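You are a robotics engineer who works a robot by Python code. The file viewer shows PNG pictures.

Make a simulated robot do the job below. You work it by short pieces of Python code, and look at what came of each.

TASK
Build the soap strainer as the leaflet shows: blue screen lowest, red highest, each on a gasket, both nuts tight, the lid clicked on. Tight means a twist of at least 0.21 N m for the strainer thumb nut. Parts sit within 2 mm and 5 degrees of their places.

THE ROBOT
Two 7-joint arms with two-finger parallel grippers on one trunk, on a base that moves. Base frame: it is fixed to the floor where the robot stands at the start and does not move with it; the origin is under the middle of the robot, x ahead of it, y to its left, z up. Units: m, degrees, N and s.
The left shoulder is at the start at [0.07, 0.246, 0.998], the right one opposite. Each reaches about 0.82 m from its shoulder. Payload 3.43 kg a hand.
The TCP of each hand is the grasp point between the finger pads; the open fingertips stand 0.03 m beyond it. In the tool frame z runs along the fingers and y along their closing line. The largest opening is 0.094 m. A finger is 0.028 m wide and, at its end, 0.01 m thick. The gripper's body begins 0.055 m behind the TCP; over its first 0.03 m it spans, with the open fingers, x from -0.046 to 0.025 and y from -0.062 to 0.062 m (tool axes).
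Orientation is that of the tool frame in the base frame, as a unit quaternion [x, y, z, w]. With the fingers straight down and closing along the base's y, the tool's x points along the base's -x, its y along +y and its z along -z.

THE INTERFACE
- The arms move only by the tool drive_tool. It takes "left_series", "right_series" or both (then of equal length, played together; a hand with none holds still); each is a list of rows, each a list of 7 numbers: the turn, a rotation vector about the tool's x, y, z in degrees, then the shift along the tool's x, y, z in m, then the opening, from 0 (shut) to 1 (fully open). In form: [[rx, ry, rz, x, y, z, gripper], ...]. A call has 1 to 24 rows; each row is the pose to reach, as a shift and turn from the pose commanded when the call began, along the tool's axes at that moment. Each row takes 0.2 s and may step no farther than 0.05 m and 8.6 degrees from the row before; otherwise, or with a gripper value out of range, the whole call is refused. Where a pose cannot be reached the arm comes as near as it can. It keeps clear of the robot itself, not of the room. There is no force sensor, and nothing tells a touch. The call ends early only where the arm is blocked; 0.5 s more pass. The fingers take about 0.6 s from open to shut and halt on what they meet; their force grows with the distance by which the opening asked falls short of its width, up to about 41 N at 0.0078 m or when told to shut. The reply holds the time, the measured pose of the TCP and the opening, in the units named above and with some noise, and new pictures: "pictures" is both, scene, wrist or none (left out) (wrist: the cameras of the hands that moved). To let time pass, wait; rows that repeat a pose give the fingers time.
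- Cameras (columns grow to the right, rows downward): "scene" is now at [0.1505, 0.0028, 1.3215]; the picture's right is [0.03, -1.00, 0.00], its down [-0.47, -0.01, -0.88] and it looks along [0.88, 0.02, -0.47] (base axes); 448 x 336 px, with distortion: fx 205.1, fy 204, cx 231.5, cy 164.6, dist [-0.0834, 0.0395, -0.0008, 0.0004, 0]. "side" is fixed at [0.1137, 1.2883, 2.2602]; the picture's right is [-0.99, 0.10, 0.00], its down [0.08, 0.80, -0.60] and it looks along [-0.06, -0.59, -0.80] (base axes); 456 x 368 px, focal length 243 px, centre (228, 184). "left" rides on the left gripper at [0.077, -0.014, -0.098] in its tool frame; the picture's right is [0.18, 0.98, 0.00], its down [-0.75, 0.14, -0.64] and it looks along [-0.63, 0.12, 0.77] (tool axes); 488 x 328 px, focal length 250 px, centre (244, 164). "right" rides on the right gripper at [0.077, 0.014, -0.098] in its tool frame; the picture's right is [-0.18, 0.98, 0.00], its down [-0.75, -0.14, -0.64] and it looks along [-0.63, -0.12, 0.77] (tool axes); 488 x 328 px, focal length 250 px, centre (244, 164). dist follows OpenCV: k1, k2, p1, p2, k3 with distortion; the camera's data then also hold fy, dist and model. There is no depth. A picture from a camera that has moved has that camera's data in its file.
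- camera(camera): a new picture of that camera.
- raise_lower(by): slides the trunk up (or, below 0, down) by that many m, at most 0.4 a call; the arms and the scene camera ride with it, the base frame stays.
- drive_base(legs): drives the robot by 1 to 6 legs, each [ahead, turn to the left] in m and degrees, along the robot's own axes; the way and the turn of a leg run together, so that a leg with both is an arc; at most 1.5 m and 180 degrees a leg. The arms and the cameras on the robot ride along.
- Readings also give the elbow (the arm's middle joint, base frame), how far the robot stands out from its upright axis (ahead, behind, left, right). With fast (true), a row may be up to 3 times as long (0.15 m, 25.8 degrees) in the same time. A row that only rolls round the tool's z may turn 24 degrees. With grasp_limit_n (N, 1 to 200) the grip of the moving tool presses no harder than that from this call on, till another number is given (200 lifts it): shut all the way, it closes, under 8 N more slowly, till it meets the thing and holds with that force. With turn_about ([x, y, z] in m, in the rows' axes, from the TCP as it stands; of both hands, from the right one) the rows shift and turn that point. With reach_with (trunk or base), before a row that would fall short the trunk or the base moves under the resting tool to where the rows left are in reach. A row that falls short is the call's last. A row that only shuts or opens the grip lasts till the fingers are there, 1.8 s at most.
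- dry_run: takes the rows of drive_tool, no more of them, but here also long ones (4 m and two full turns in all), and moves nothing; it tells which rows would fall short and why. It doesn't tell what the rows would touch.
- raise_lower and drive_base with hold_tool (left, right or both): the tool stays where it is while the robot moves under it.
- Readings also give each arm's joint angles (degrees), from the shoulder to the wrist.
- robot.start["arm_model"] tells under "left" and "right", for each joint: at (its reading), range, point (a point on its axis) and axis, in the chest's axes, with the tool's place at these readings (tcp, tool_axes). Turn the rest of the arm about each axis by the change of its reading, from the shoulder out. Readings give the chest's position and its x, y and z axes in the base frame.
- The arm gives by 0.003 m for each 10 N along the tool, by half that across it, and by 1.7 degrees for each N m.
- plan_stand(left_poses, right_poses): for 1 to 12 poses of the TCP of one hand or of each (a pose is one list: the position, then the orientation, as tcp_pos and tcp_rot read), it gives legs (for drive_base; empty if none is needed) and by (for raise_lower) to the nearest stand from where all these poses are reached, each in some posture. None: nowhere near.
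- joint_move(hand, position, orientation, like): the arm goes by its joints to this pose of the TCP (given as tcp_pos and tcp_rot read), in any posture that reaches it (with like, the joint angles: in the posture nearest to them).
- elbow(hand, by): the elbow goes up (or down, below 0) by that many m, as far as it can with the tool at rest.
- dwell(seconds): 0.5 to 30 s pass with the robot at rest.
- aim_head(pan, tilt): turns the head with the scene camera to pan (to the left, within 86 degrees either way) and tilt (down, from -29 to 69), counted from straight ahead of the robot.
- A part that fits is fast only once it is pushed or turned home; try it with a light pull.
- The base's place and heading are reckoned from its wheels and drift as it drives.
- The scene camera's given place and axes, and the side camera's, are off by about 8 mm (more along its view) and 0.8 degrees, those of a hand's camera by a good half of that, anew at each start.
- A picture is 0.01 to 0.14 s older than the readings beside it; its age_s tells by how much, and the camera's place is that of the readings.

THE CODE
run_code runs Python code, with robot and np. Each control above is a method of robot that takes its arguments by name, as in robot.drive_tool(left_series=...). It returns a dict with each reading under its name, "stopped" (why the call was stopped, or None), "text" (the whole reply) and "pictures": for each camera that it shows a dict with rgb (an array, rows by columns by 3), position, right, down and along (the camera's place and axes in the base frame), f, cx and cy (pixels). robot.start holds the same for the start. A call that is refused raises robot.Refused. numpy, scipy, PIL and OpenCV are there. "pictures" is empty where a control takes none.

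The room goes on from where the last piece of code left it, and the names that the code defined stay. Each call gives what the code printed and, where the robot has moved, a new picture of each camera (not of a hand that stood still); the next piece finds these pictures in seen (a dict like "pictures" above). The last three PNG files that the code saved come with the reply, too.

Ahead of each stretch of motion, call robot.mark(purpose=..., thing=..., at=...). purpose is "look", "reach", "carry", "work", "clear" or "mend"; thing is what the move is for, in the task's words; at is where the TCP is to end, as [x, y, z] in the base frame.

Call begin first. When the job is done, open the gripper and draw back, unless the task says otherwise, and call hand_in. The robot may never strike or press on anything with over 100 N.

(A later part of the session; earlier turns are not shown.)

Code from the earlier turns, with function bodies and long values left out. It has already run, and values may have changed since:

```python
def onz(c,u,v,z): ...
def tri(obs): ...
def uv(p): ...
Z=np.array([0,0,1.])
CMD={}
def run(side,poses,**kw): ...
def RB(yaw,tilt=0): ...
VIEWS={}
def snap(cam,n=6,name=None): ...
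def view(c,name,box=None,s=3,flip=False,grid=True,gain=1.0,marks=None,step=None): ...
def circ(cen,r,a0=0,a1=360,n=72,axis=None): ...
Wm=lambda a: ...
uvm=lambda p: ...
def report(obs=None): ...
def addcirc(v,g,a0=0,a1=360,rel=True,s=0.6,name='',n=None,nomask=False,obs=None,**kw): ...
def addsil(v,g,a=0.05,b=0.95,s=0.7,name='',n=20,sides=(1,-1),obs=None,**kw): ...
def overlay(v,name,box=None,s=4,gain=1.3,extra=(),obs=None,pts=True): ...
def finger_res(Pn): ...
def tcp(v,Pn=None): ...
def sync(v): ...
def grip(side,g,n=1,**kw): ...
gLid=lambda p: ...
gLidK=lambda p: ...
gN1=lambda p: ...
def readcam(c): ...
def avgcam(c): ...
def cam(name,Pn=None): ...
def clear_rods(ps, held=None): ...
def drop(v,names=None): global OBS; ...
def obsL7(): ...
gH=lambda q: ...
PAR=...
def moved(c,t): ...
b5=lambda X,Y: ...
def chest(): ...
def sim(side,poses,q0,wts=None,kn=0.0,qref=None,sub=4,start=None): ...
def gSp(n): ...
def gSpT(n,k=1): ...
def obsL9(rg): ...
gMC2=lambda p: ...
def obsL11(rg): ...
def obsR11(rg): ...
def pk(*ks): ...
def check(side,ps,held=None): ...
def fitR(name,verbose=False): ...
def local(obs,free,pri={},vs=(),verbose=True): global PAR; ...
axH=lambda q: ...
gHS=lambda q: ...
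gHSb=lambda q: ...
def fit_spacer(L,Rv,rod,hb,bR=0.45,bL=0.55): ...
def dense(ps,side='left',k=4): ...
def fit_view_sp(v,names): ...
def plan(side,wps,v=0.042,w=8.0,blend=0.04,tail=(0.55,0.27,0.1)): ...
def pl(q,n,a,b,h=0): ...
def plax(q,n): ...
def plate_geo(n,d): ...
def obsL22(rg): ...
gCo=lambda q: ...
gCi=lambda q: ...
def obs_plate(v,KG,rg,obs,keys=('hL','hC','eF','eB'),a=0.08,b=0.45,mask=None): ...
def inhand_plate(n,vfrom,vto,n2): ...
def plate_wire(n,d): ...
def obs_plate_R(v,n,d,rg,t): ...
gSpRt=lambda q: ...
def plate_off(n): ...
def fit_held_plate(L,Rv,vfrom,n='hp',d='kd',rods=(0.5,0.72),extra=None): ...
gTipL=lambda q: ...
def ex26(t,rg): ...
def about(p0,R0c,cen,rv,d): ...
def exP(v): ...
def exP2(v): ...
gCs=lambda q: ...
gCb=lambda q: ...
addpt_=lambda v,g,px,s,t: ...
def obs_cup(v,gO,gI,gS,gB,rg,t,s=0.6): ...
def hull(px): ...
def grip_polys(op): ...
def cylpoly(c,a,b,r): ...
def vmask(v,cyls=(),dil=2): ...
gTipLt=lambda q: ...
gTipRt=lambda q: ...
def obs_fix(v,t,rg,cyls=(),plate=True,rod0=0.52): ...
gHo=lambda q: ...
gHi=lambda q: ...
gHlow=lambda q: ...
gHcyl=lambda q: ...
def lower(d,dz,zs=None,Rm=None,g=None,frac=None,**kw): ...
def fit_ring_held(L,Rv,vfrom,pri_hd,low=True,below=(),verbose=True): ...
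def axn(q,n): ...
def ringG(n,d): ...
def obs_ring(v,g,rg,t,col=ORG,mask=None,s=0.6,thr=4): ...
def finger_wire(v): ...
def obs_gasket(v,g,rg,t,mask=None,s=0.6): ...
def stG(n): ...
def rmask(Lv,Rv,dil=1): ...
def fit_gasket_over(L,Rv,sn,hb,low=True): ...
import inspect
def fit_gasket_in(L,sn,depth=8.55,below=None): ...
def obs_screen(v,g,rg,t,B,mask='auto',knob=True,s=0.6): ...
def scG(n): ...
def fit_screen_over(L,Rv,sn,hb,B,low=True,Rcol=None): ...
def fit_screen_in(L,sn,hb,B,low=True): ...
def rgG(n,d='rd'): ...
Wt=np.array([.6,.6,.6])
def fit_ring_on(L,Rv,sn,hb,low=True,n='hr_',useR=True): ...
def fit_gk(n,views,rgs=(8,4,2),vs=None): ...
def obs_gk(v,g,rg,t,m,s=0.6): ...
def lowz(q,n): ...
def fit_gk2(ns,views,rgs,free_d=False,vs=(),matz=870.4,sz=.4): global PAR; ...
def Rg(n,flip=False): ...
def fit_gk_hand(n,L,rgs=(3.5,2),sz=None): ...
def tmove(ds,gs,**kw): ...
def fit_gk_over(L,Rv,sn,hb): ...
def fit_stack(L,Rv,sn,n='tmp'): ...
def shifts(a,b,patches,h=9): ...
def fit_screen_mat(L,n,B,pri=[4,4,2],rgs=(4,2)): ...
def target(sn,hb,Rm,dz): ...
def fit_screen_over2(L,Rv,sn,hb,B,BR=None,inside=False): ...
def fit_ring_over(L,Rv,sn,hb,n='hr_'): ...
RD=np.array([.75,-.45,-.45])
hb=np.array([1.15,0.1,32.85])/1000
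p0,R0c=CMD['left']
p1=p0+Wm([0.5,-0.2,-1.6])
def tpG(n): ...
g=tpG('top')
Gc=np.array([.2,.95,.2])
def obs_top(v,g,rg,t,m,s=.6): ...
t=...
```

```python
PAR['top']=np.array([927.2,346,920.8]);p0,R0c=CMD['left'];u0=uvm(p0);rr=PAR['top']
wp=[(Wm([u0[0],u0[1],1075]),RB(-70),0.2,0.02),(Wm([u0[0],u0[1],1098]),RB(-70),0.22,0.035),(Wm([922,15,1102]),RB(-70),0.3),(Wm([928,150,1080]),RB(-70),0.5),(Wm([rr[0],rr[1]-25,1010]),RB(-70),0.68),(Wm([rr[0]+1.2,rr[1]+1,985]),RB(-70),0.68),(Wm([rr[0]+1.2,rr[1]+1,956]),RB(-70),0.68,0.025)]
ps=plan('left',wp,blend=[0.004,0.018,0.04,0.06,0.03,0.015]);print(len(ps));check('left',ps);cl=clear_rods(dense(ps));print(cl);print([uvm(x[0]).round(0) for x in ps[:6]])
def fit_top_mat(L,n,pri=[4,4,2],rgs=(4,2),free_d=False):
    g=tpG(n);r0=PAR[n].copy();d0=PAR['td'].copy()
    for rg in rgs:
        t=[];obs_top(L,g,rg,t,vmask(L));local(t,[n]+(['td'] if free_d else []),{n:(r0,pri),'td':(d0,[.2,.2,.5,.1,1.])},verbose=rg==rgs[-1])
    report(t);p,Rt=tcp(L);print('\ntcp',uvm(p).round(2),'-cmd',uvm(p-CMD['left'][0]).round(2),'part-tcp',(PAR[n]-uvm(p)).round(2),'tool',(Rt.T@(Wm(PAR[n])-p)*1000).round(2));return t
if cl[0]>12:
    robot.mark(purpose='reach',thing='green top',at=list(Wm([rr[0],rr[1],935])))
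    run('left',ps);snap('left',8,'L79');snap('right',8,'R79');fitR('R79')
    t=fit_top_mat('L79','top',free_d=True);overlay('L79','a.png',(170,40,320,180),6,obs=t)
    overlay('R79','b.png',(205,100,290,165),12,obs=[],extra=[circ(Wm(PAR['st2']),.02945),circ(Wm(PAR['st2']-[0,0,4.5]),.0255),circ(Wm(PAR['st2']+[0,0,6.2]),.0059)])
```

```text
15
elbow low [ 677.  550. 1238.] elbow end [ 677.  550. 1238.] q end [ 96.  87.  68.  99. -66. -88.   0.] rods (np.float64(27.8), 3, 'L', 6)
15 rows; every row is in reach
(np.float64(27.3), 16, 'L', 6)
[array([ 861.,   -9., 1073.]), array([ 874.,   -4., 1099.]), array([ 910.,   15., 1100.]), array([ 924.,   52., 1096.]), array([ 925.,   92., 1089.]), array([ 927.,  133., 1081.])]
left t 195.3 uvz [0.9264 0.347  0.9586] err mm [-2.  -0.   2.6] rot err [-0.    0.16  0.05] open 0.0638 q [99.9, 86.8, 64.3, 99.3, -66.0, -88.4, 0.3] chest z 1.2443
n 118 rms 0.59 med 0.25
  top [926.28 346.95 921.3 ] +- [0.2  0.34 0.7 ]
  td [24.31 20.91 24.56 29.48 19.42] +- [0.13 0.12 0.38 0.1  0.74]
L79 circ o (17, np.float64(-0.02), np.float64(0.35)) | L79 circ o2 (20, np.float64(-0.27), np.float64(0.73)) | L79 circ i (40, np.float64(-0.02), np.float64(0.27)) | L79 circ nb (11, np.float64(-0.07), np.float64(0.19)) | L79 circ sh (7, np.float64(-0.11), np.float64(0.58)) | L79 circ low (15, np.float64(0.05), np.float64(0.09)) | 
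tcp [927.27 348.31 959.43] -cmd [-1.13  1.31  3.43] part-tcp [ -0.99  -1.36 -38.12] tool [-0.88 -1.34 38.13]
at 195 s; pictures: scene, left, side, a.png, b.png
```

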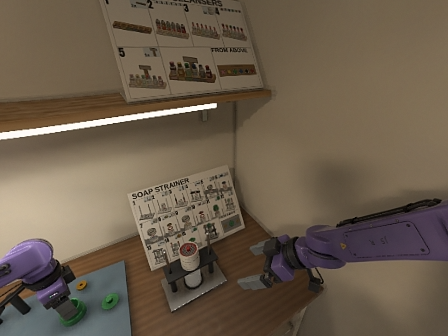

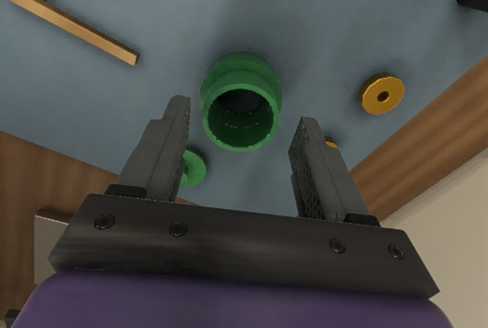

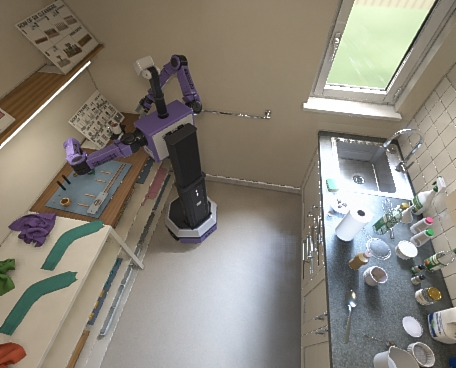

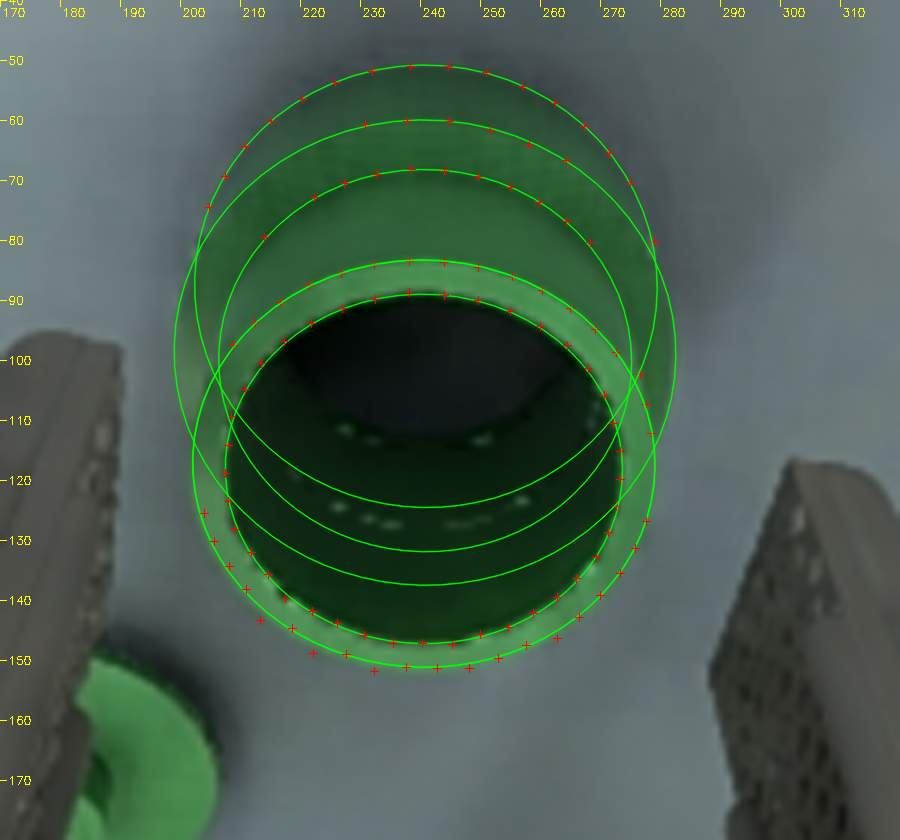

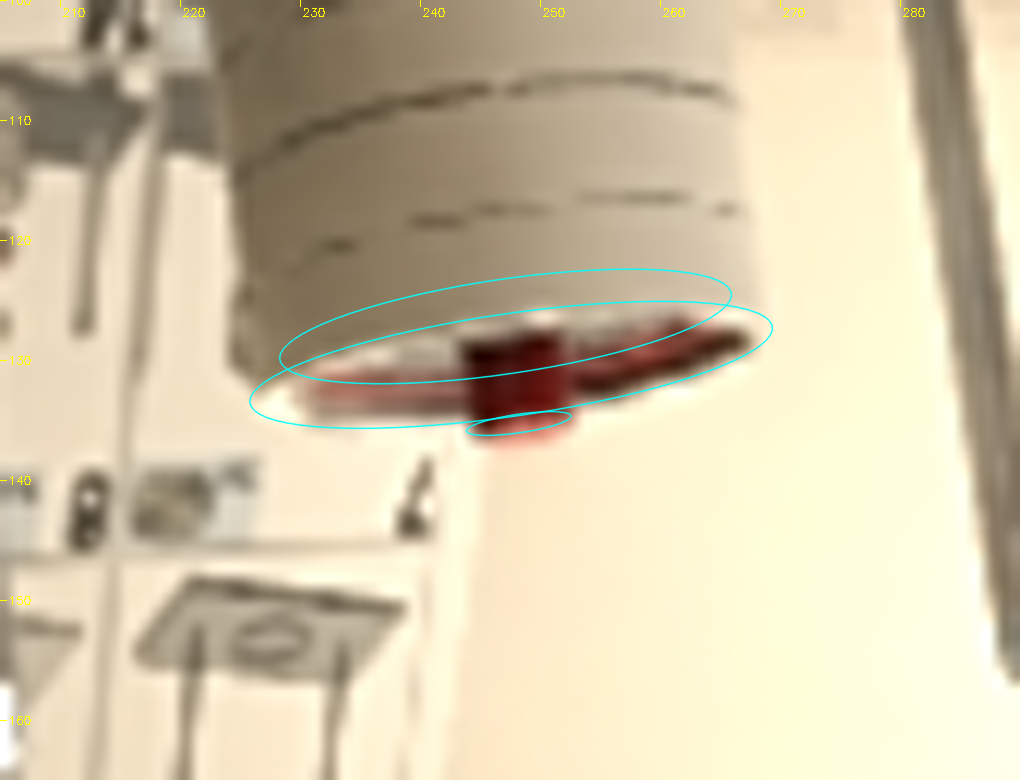

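```python
tmove([(-0.6,-1.0,11),(-0.6,-1.0,20),(-0.6,-1.0,23.6),(-0.6,-1.0,23.6)],[0.66,0.62,0.60,0.0],grasp_limit_n=22)
snap('left',8,'L80');t=fit_top_mat('L80','top',[2,2,.6],(3,2));overlay('L80','a.png',(170,50,320,190),6,obs=t)
p,Rt=tcp('L80');hb=Rt.T@(Wm(PAR['top'])-p)
PAR['st2']=np.array([860.05,-7.95,1038.75])
p0,R0c=CMD['left'];tg=PAR['st2']-uvm(RB(-70)@hb)+[0.3,0.4,51+5-3.8];print(tg)
wp=[(p0+Z*0.04,R0c,0.0,0.025),(Wm([932,250,1060]),RB(-70),0.0),(Wm([935,130,1115]),RB(-70),0.0),(Wm([928,10,1132]),RB(-70),0.0),(Wm([tg[0],tg[1],1130]),RB(-70),0.0,0.03),(Wm(tg),RB(-70),0.0,0.02)]
ps=plan('left',wp,blend=[0.02,0.06,0.06,0.04,0.016]);print(len(ps));check('left',ps,29.5);print(clear_rods(dense(ps),29.5));print([uvm(x[0]).round(0) for x in ps])
```

```text
left t 197.1 uvz [0.9278 0.3451 0.9349] err mm [ 0.2 -1.   2.5] rot err [-0.    0.16  0.05] open 0.0475 q [98.0, 84.9, 62.4, 97.6, -67.7, -83.5, -1.4] chest z 1.2443
n 98 rms 0.54 med 0.2
  top [927.69 346.84 920.53] +- [0.09 0.12 0.26]
L80 circ o (13, np.float64(0.06), np.float64(0.12)) | L80 circ o2 (13, np.float64(-0.32), np.float64(0.54)) | L80 circ i (32, np.float64(0.05), np.float64(0.4)) | L80 circ nb (9, np.float64(-0.07), np.float64(0.11)) | L80 circ sh (7, np.float64(-0.14), np.float64(0.46)) | L80 circ low (16, np.float64(0.07), np.float64(0.09)) | 
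tcp [927.87 345.72 935.85] -cmd [ 0.2  -0.38  3.45] part-tcp [ -0.18   1.13 -15.32] tool [ 1.13  0.26 15.32]
[ 860.4899   -8.7017 1106.2665]
17
elbow low [ 680.  548. 1239.] elbow end [ 768.  313. 1320.] q end [ 109.   33.   72.   83.  -42. -102.   40.] rods (np.float64(29.2), 9, 'L', 6)
17 rows; every row is in reach
(np.float64(26.8), 40, 'L', 6)
[array([928., 346., 945.]), array([928., 343., 969.]), array([929., 319., 998.]), array([ 930.,  289., 1024.]), array([ 931.,  258., 1049.]), array([ 933.,  224., 1070.]), array([ 934.,  189., 1088.]), array([ 934.,  152., 1103.]), array([ 933.,  114., 1115.]), array([ 932.,   75., 1123.]), array([ 929.,   36., 1128.]), array([ 910.,    8., 1131.]), array([ 884.,   -2., 1131.]), array([ 861.,   -8., 1124.]), array([ 860.,   -9., 1113.]), array([ 860.,   -9., 1108.]), array([ 860.,   -9., 1106.])]
at 197 s; pictures: scene, left, side, a.png
```

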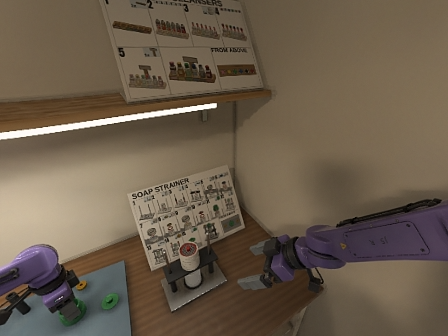

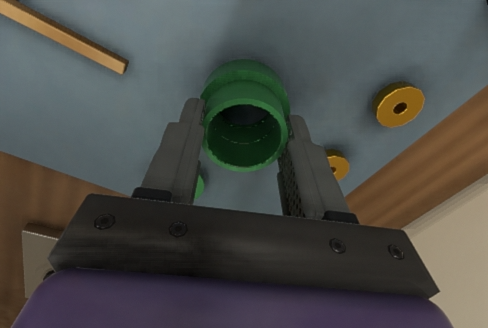

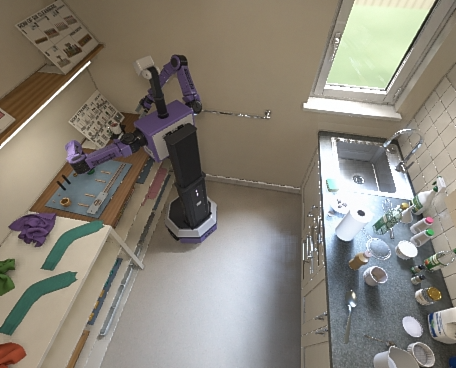

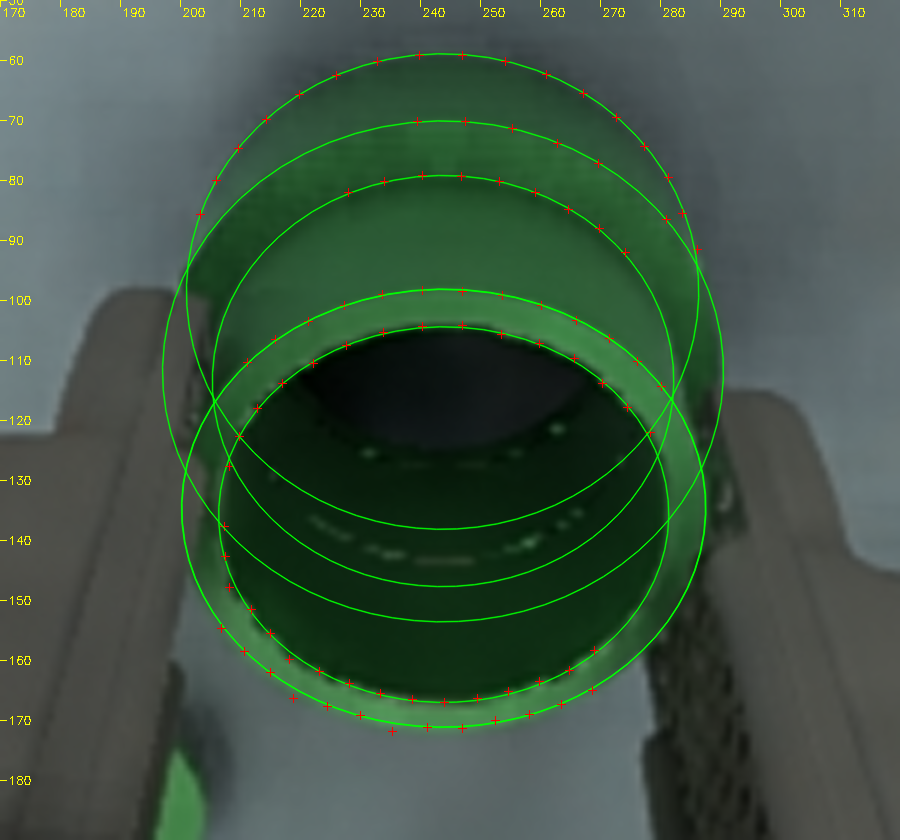

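```python
robot.mark(purpose='carry',thing='green top onto the red screen',at=list(ps[-1][0]+Wm([0,0,-10])))
run('left',ps);snap('left',8,'L81');snap('right',8,'R81');fitR('R81')
def fit_top_over(L,Rv,sn,hb,n='ht_',rim=True):
    SG=stG(sn);S0=stG('st0');p,Rt=tcp(L);PAR[n]=np.r_[uvm(p+Rt@hb),0,0];h0=PAR[n].copy();s0=PAR[sn].copy();g=tpG(n)
    for rg in(3,2,1.6):
        t=[];obs_fix(L,t,max(rg,2),[(Wm(PAR[sn])-Z*(PAR[sn][2]-971)/1000,Wm(PAR[n][:3])-Z*0.024,.0305),(Wm(PAR[n][:3])-Z*0.024,Wm(PAR[n][:3]),.025)]);m=vmask(L,dil=1)
        addcirc(L,S0['low'],-60,60,rng=rg,mask=m,obs=t,name='Slow',col=-Wt)
        if rim: addcirc(L,SG['i'],-30,30,rng=rg,mask=m,obs=t,name='Si',col=Wt)
        addcirc(L,g['i'],-180,180,rng=rg,mask=m,obs=t,name='i',col=Gc,n=40,thr=6)
        addcirc(L,g['low'],*((-30,30) if rim else (-60,60)),rng=rg,mask=m,obs=t,name='low',col=-Gc if rim else (.7,0,.7))
        addcirc(L,g['o'],130,230,rng=rg,mask=m,obs=t,name='o2',col=-Gc,s=1)
        addsil(Rv,SG['cyl'],0.1,0.8,rng=min(rg,2),obs=t,name='Scyl',n=8,thr=2,sides=(1,-1))
        addsil(Rv,g['cyl'],0.1,0.9,rng=min(rg,2),obs=t,name='cyl',n=8,thr=2,mask=rmask(L,Rv))
        addcirc(Rv,g['low'],-60,60,rng=rg,obs=t,name='Rlow',n=12,thr=3,col=(.7,0,.7) if not rim else -Gc,s=1.2) if not rim else None
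        local(t,[n,sn],{n:(h0,[2,2,1,8,8]),sn:(s0,[.3,.3,.3])},vs=[L],verbose=rg<1.8)
    report(t);p,Rt=tcp(L)
    print('\ntop - rim',(PAR[n][:3]-PAR[sn]).round(2),'in hand',(Rt.T@(Wm(PAR[n][:3])-p)*1000).round(2),'err',uvm(p-CMD['left'][0]).round(2));return t
t=fit_top_over('L81','R81','st2',hb)
overlay('L81','a.png',(175,25,315,180),6.5,obs=t);overlay('R81','b.png',(205,100,295,195),10,obs=t,pts=False,extra=[circ(*tpG('ht_')[k](PAR)[:2]) for k in('sh','low')])
```

```text
left t 200.8 uvz [ 0.8602 -0.0098  1.1102] err mm [-0.2 -1.1  3.9] rot err [-0.16 -0.    0.05] open 0.0472 q [107.5, 33.3, 74.6, 83.3, -42.2, -104.1, 42.2] chest z 1.2442
n 150 rms 0.78 med 0.48
  st2 [ 860.23   -8.3  1038.49] +- [0.3  0.28 0.43]
  ht_ [ 859.84   -6.91 1095.6     3.16   -1.69] +- [0.22 0.22 0.51 6.86 4.88]
  dL81 [ 0.09 -0.04 -0.5   0.02  0.06  0.1 ] +- [0.33 0.35 0.46 0.07 0.08 0.11]
L81 circ tipL (12, np.float64(-0.51), np.float64(0.81)) | L81 sil rodL (3, np.float64(0.56), np.float64(0.28)) | L81 sil rodR (4, np.float64(-0.18), np.float64(0.13)) | L81 line eF (9, np.float64(-0.12), np.float64(0.41)) | L81 line eB (8, np.float64(0.45), np.float64(0.07)) | L81 line right (5, np.float64(-0.28), np.float64(0.06)) | L81 circ Slow (15, np.float64(0.2), np.float64(0.16)) | L81 circ Si (7, np.float64(-0.32), np.float64(0.16)) | L81 circ i (33, np.float64(0.09), np.float64(0.48)) | L81 circ low (3, np.float64(-0.3), np.float64(0.73)) | L81 circ o2 (5, np.float64(-1.13), np.float64(0.15)) | R81 sil Scyl (8, np.float64(0.82), np.float64(0.62)) | R81 sil Scyl (8, np.float64(0.61), np.float64(0.27)) | R81 sil cyl (8, np.float64(-0.5), np.float64(0.19)) | R81 sil cyl (8, np.float64(0.32), np.float64(0.1)) | 
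top - rim [-0.4   1.39 57.12] in hand [ 1.34  0.27 15.25] err [-0.47  0.45  4.59]
at 201 s; pictures: scene, left, side, a.png, b.png
```

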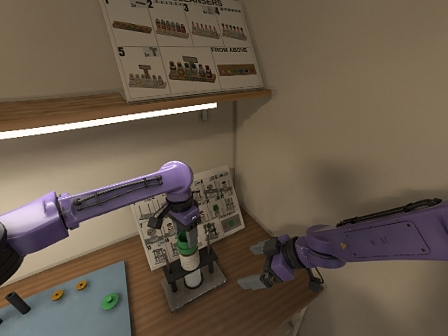

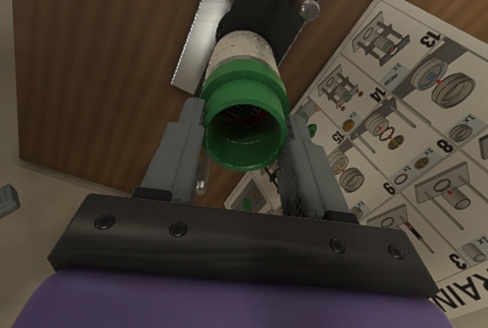

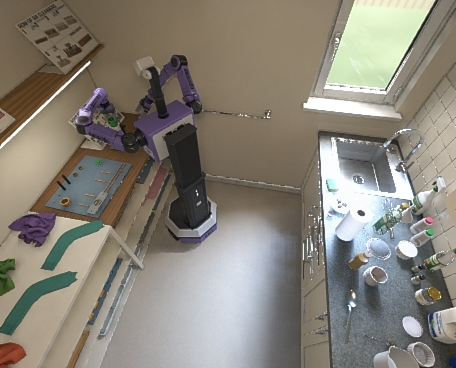

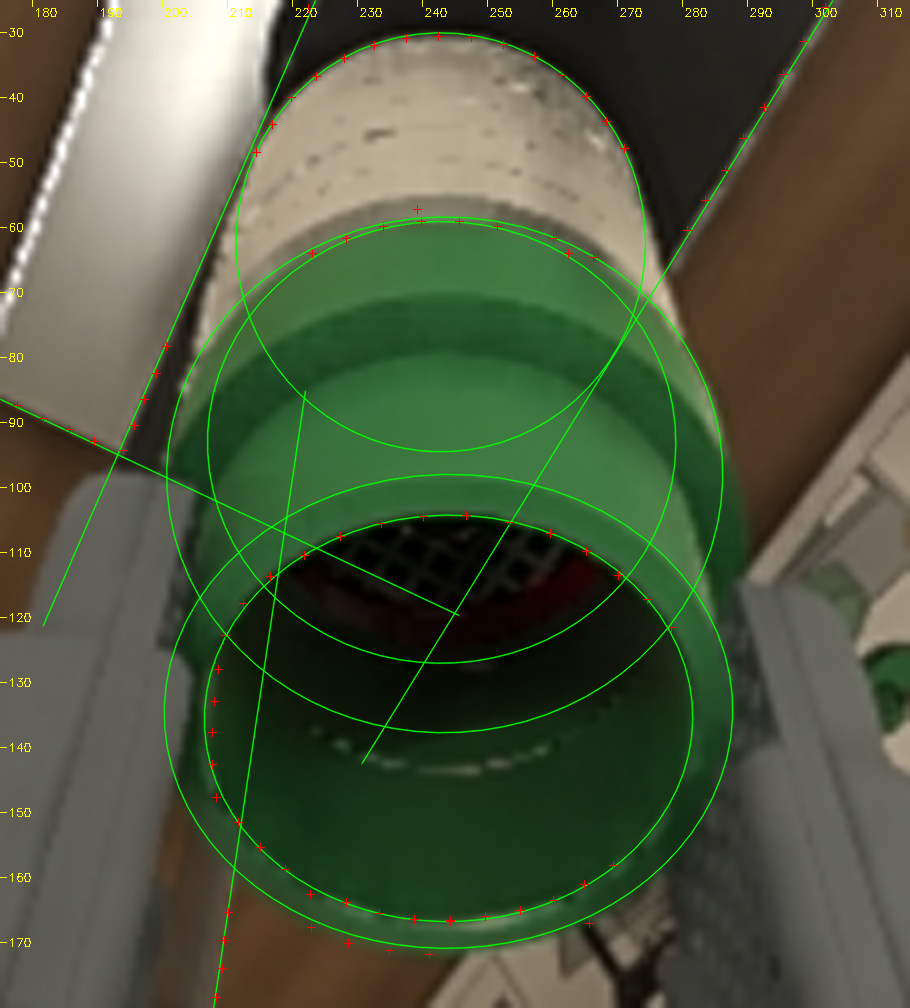

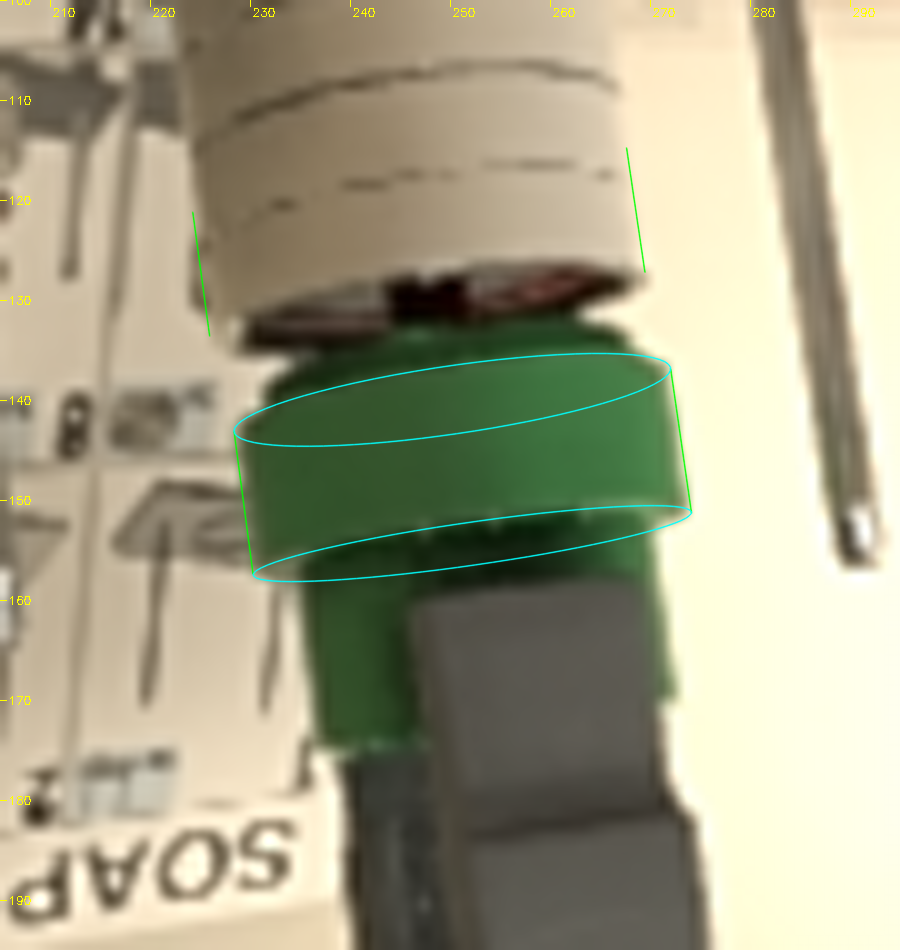

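```python
hb=np.array([1.25,0.27,15.3])/1000;PAR['st2']=np.array([860.1,-8.05,1038.75])
lower([0.4,-1.0],9.5,[1.5,4,7.5])
snap('left',8,'L82');snap('right',8,'R82');fitR('R82')
t=fit_top_over('L82','R82','st2',hb,rim=False)
overlay('L82','a.png',(175,25,315,180),6.5,obs=t);overlay('R82','b.png',(205,100,295,195),10,obs=t,pts=False,extra=[circ(*tpG('ht_')[k](PAR)[:2]) for k in('sh',)])
```

```text
left t 202.0 uvz [ 0.8604 -0.0111  1.0999] err mm [-0.5 -1.4  3.1] rot err [-0.16 -0.    0.05] open 0.0472 q [106.6, 33.1, 74.1, 83.4, -43.5, -102.7, 41.6] chest z 1.2442
n 169 rms 0.72 med 0.41
  st2 [ 860.31   -9.11 1038.75] +- [0.39 0.45 0.3 ]
  ht_ [ 860.17   -8.39 1084.1    -1.82   -0.48] +- [0.2  0.19 0.37 4.72 4.12]
  dL82 [ 0.19 -0.99 -0.04 -0.03  0.07  0.09] +- [0.32 0.35 0.34 0.07 0.09 0.11]
L82 circ tipL (13, np.float64(-0.35), np.float64(0.74)) | L82 sil rodL (4, np.float64(0.17), np.float64(0.35)) | L82 sil rodR (5, np.float64(-0.13), np.float64(0.15)) | L82 line eF (10, np.float64(-0.03), np.float64(0.46)) | L82 line eB (8, np.float64(0.51), np.float64(0.17)) | L82 line right (4, np.float64(-0.47), np.float64(0.07)) | L82 circ Slow (15, np.float64(0.03), np.float64(0.11)) | L82 circ i (33, np.float64(-0.0), np.float64(0.47)) | L82 circ low (15, np.float64(0.03), np.float64(0.48)) | L82 circ o2 (4, np.float64(-1.21), np.float64(0.17)) | R82 sil Scyl (8, np.float64(0.43), np.float64(0.6)) | R82 sil Scyl (8, np.float64(0.02), np.float64(0.23)) | R82 sil cyl (8, np.float64(-0.46), np.float64(0.06)) | R82 sil cyl (8, np.float64(0.22), np.float64(0.1)) | R82 circ Rlow (12, np.float64(-0.48), np.float64(0.15)) | 
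top - rim [-0.13  0.72 45.35] in hand [ 1.09  0.3  15.7 ] err [-0.67  0.21  3.03]
at 202 s; pictures: scene, left, side, a.png, b.png
```

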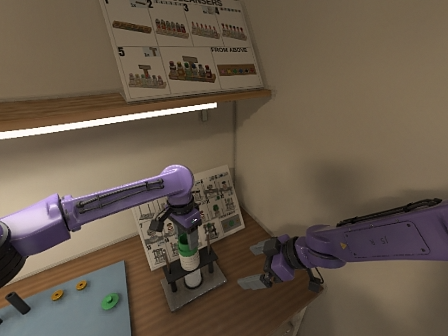

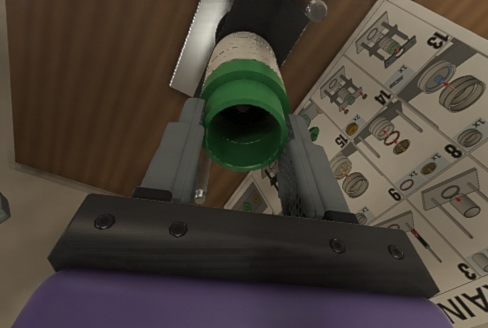

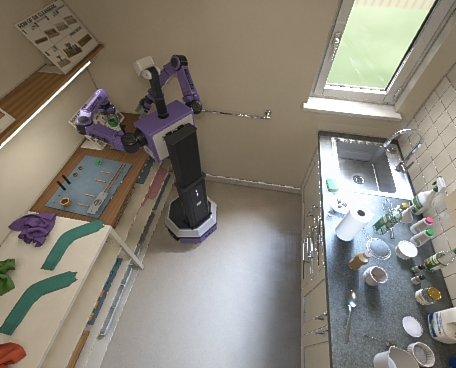

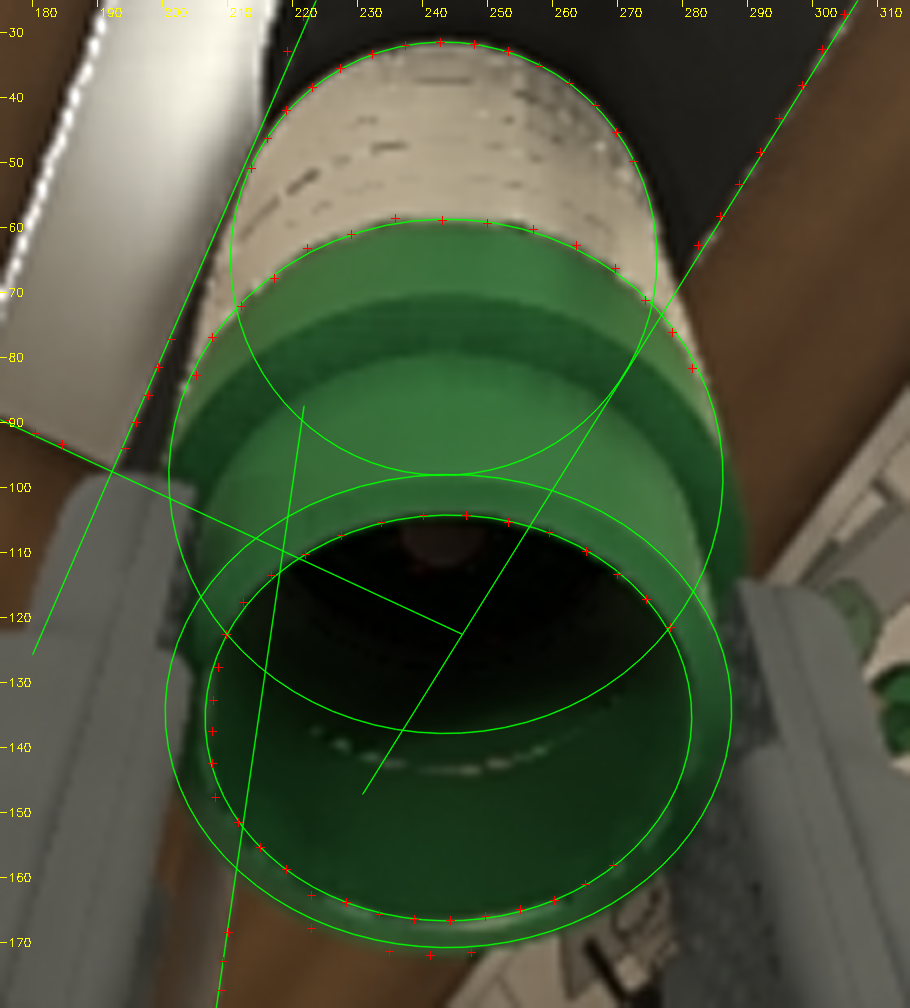

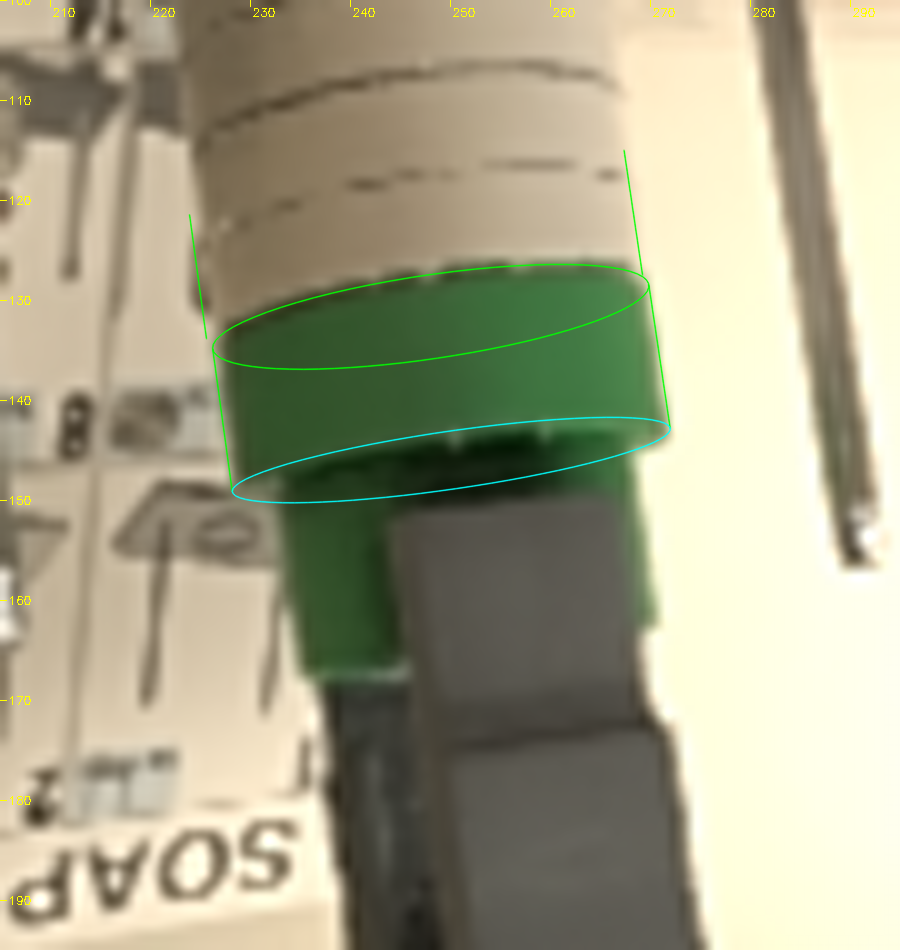

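```python
p0,R0c=CMD['left'];p1=p0+Wm([0,0,-0.6])
run('left',[(p1,R0c,0.0),(p1,R0c,0.62)])
snap('left',8,'L83');snap('right',8,'R83');fitR('R83')
PAR['st2']=np.array([860.1,-8.05,1038.75]);t=fit_top_over('L83','R83','st2',hb,rim=False);PAR['gt']=PAR['ht_'][:3].copy()
overlay('R83','a.png',(205,100,295,195),10,obs=t,pts=False,extra=[circ(*tpG('ht_')[k](PAR)[:2]) for k in('sh',)])
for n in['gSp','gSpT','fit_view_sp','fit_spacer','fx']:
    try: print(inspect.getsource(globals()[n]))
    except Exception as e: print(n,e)
print(uvm(onz(cam('L63'),418,200.5,.961)),uvm(onz(cam('L64'),454,242,.961)))
```

```text
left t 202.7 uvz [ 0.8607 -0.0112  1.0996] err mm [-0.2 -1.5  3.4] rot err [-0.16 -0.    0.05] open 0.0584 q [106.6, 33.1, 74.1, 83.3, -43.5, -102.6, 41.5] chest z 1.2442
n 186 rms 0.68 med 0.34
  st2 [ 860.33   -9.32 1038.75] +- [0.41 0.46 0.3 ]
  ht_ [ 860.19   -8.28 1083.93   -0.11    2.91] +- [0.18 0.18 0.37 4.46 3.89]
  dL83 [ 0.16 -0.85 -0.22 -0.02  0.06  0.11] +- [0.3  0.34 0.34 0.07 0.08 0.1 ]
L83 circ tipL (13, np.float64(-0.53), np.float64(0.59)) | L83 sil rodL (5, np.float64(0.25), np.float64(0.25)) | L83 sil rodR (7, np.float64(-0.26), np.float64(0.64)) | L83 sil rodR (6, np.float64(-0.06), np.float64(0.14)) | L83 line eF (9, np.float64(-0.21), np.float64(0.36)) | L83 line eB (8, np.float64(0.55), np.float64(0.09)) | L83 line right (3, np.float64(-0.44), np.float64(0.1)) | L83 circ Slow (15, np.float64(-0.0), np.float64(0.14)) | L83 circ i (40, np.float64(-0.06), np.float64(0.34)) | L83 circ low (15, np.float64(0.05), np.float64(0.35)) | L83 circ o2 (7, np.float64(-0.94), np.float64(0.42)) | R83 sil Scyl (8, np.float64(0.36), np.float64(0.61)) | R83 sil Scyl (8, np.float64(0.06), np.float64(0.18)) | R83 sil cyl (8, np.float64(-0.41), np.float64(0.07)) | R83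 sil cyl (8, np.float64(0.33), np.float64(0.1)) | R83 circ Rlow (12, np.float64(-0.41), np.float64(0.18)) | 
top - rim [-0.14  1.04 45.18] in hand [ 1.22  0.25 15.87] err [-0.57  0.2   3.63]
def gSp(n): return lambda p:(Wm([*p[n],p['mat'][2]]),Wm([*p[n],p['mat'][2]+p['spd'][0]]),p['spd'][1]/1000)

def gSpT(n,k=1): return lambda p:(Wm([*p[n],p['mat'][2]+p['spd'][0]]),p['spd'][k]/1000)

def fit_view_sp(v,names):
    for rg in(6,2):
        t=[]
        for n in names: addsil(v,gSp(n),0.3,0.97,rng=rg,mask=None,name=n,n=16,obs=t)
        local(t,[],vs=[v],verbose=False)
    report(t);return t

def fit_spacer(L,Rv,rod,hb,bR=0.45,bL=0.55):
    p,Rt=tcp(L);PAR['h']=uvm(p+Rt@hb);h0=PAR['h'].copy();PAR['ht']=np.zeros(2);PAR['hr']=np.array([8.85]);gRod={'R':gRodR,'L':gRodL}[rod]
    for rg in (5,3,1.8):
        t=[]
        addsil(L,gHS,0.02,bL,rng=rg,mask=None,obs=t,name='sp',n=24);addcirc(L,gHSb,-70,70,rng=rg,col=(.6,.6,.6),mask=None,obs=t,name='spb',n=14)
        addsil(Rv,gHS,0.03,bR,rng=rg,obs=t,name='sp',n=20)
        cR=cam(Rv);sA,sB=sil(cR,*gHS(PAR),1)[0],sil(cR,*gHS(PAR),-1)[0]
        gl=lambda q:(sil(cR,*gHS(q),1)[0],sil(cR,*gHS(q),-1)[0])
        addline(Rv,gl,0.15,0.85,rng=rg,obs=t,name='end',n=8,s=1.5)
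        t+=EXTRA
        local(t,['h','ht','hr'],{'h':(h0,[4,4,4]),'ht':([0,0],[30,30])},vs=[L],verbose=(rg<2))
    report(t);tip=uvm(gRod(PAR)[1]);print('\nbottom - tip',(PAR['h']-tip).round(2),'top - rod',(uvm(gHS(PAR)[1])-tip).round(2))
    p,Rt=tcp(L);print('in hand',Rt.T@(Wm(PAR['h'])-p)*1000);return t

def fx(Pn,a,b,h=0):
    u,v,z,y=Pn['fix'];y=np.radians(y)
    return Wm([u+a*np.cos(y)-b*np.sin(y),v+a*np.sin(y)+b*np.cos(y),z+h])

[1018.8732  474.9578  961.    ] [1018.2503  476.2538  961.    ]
at 203 s; pictures: scene, left, side, a.png
```

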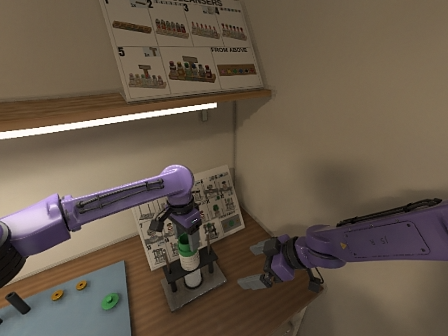

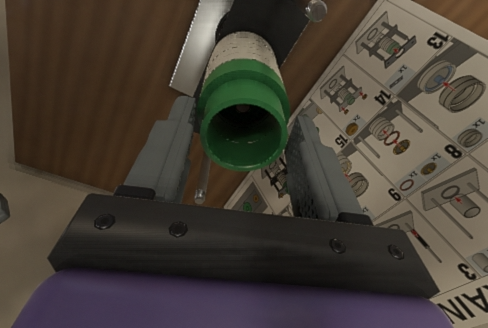

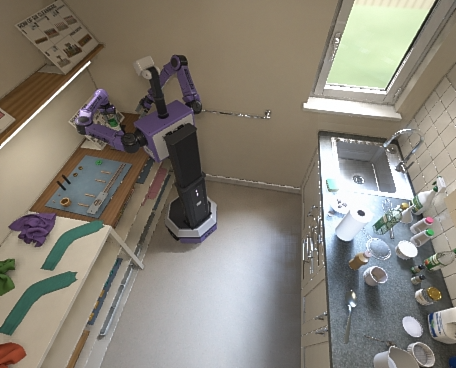

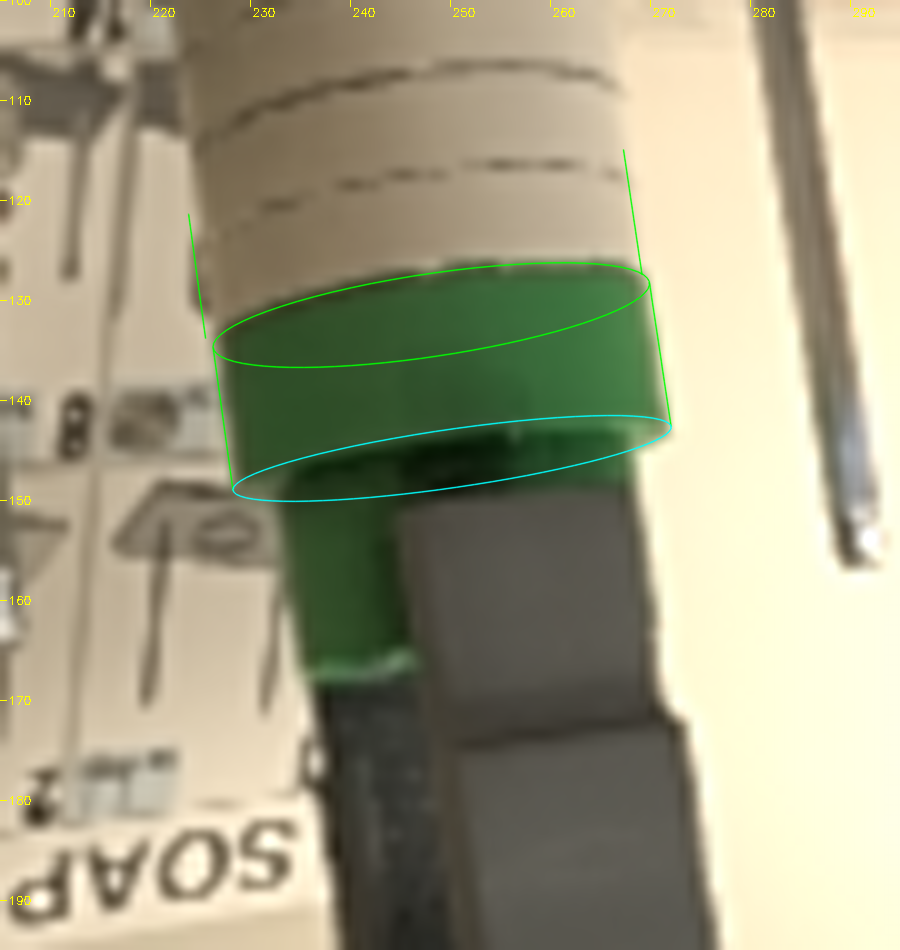

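```python
PAR['sp4']=np.array([1018.7,475.3]);p0,R0c=CMD['left'];u0=uvm(p0);rr=PAR['sp4']
wp=[(Wm([u0[0],u0[1],1128]),RB(-70),0.62,0.03),(Wm([900,130,1125]),RB(-70),0.5),(Wm([rr[0]-8,rr[1]-30,1045]),RB(-70),0.36),(Wm([rr[0]+1.2,rr[1]+0.6,1020]),RB(-70),0.36),(Wm([rr[0]+1.2,rr[1]+0.6,996]),RB(-70),0.36,0.025)]
ps=plan('left',wp,blend=[0.014,0.06,0.03,0.012]);print(len(ps));check('left',ps);cl=clear_rods(dense(ps));print(cl);print([uvm(x[0]).round(0) for x in ps])
def fit_sp_mat(L,n,others=()):
    s0=PAR[n].copy();PAR['spz']=np.array([961.0])
    gT=lambda k:(lambda q:(Wm([*q[n],q['spz'][0]]),q['spd'][k]/1000));gC=lambda q:(Wm([*q[n],q['spz'][0]-90.6]),Wm([*q[n],q['spz'][0]]),q['spd'][1]/1000)
    for rg in(4,2):
        t=[];m=vmask(L,dil=1)
        addsil(L,gC,0.05,0.95,rng=rg,mask=m,obs=t,name='sil',n=24);addcirc(L,gT(1),110,250,rng=rg,mask=m,obs=t,name='top',col=Wt,n=14)
        addcirc(L,lambda q:(gC(q)[0],gC(q)[2]),-70,70,rng=rg,mask=m,obs=t,name='bot',col=Wt,n=10,s=1)
        local(t,[n,'spz'],{n:(s0,[4,4]),'spz':([961],[1.])},verbose=rg<3)
    report(t);p,Rt=tcp(L);top=np.r_[PAR[n],PAR['spz']];print('\ntcp',uvm(p).round(2),'-cmd',uvm(p-CMD['left'][0]).round(2),'top-tcp',(top-uvm(p)).round(2),'tool',(Rt.T@(Wm(top)-p)*1000).round(2));return t
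if cl[0]>10:
    robot.mark(purpose='reach',thing='first upper spacer',at=list(Wm([rr[0],rr[1],974])))
    run('left',ps);snap('left',8,'L84');snap('right',8,'R84');fitR('R84')
    t=fit_sp_mat('L84','sp4');overlay('L84','a.png',(190,50,300,160),8,obs=t,gain=1.8)
    overlay('R84','b.png',(185,60,310,185),8,obs=[],extra=[circ(*tpG('gt')[k](PAR)[:2]) for k in('sh','o')])
```

```text
17
elbow low [ 694.  534. 1245.] elbow end [ 694.  534. 1245.] q end [ 99.  82.  69.  66. -55. -95. -26.] rods (np.float64(14.9), 3, 'L', 6)
17 rows; every row is in reach
(np.float64(12.6), 14, 'L', 6)
[array([ 861.,  -10., 1113.]), array([ 868.,   16., 1127.]), array([ 879.,   56., 1127.]), array([ 891.,   96., 1125.]), array([ 903.,  136., 1121.]), array([ 916.,  175., 1113.]), array([ 929.,  213., 1104.]), array([ 943.,  252., 1094.]), array([ 956.,  290., 1084.]), array([ 970.,  328., 1075.]), array([ 983.,  367., 1065.]), array([ 997.,  405., 1055.]), array([1010.,  443., 1044.]), array([1019.,  474., 1019.]), array([1020.,  476., 1005.]), array([1020.,  476.,  998.]), array([1020.,  476.,  996.])]
left t 206.8 uvz [1.0197 0.4749 0.9984] err mm [-0.2 -1.   2.4] rot err [0.   0.   0.05] open 0.0333 q [103.2, 82.3, 64.5, 67.2, -54.9, -94.7, -25.9] chest z 1.2452
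n 75 rms 0.16 med 0.13
  sp4 [1018.8   475.32] +- [0.21 0.35]
  spz [961.33] +- [0.64]
L84 sil sil (24, np.float64(0.0), np.float64(0.13)) | L84 sil sil (24, np.float64(-0.03), np.float64(0.1)) | L84 circ top (14, np.float64(-0.02), np.float64(0.09)) | L84 circ bot (10, np.float64(-0.05), np.float64(0.11)) | 
tcp [1019.18  476.16  999.62] -cmd [-0.72  0.26  3.62] top-tcp [ -0.38  -0.84 -38.29] tool [-0.64 -0.66 38.29]
at 207 s; pictures: scene, left, side, a.png, b.png
```

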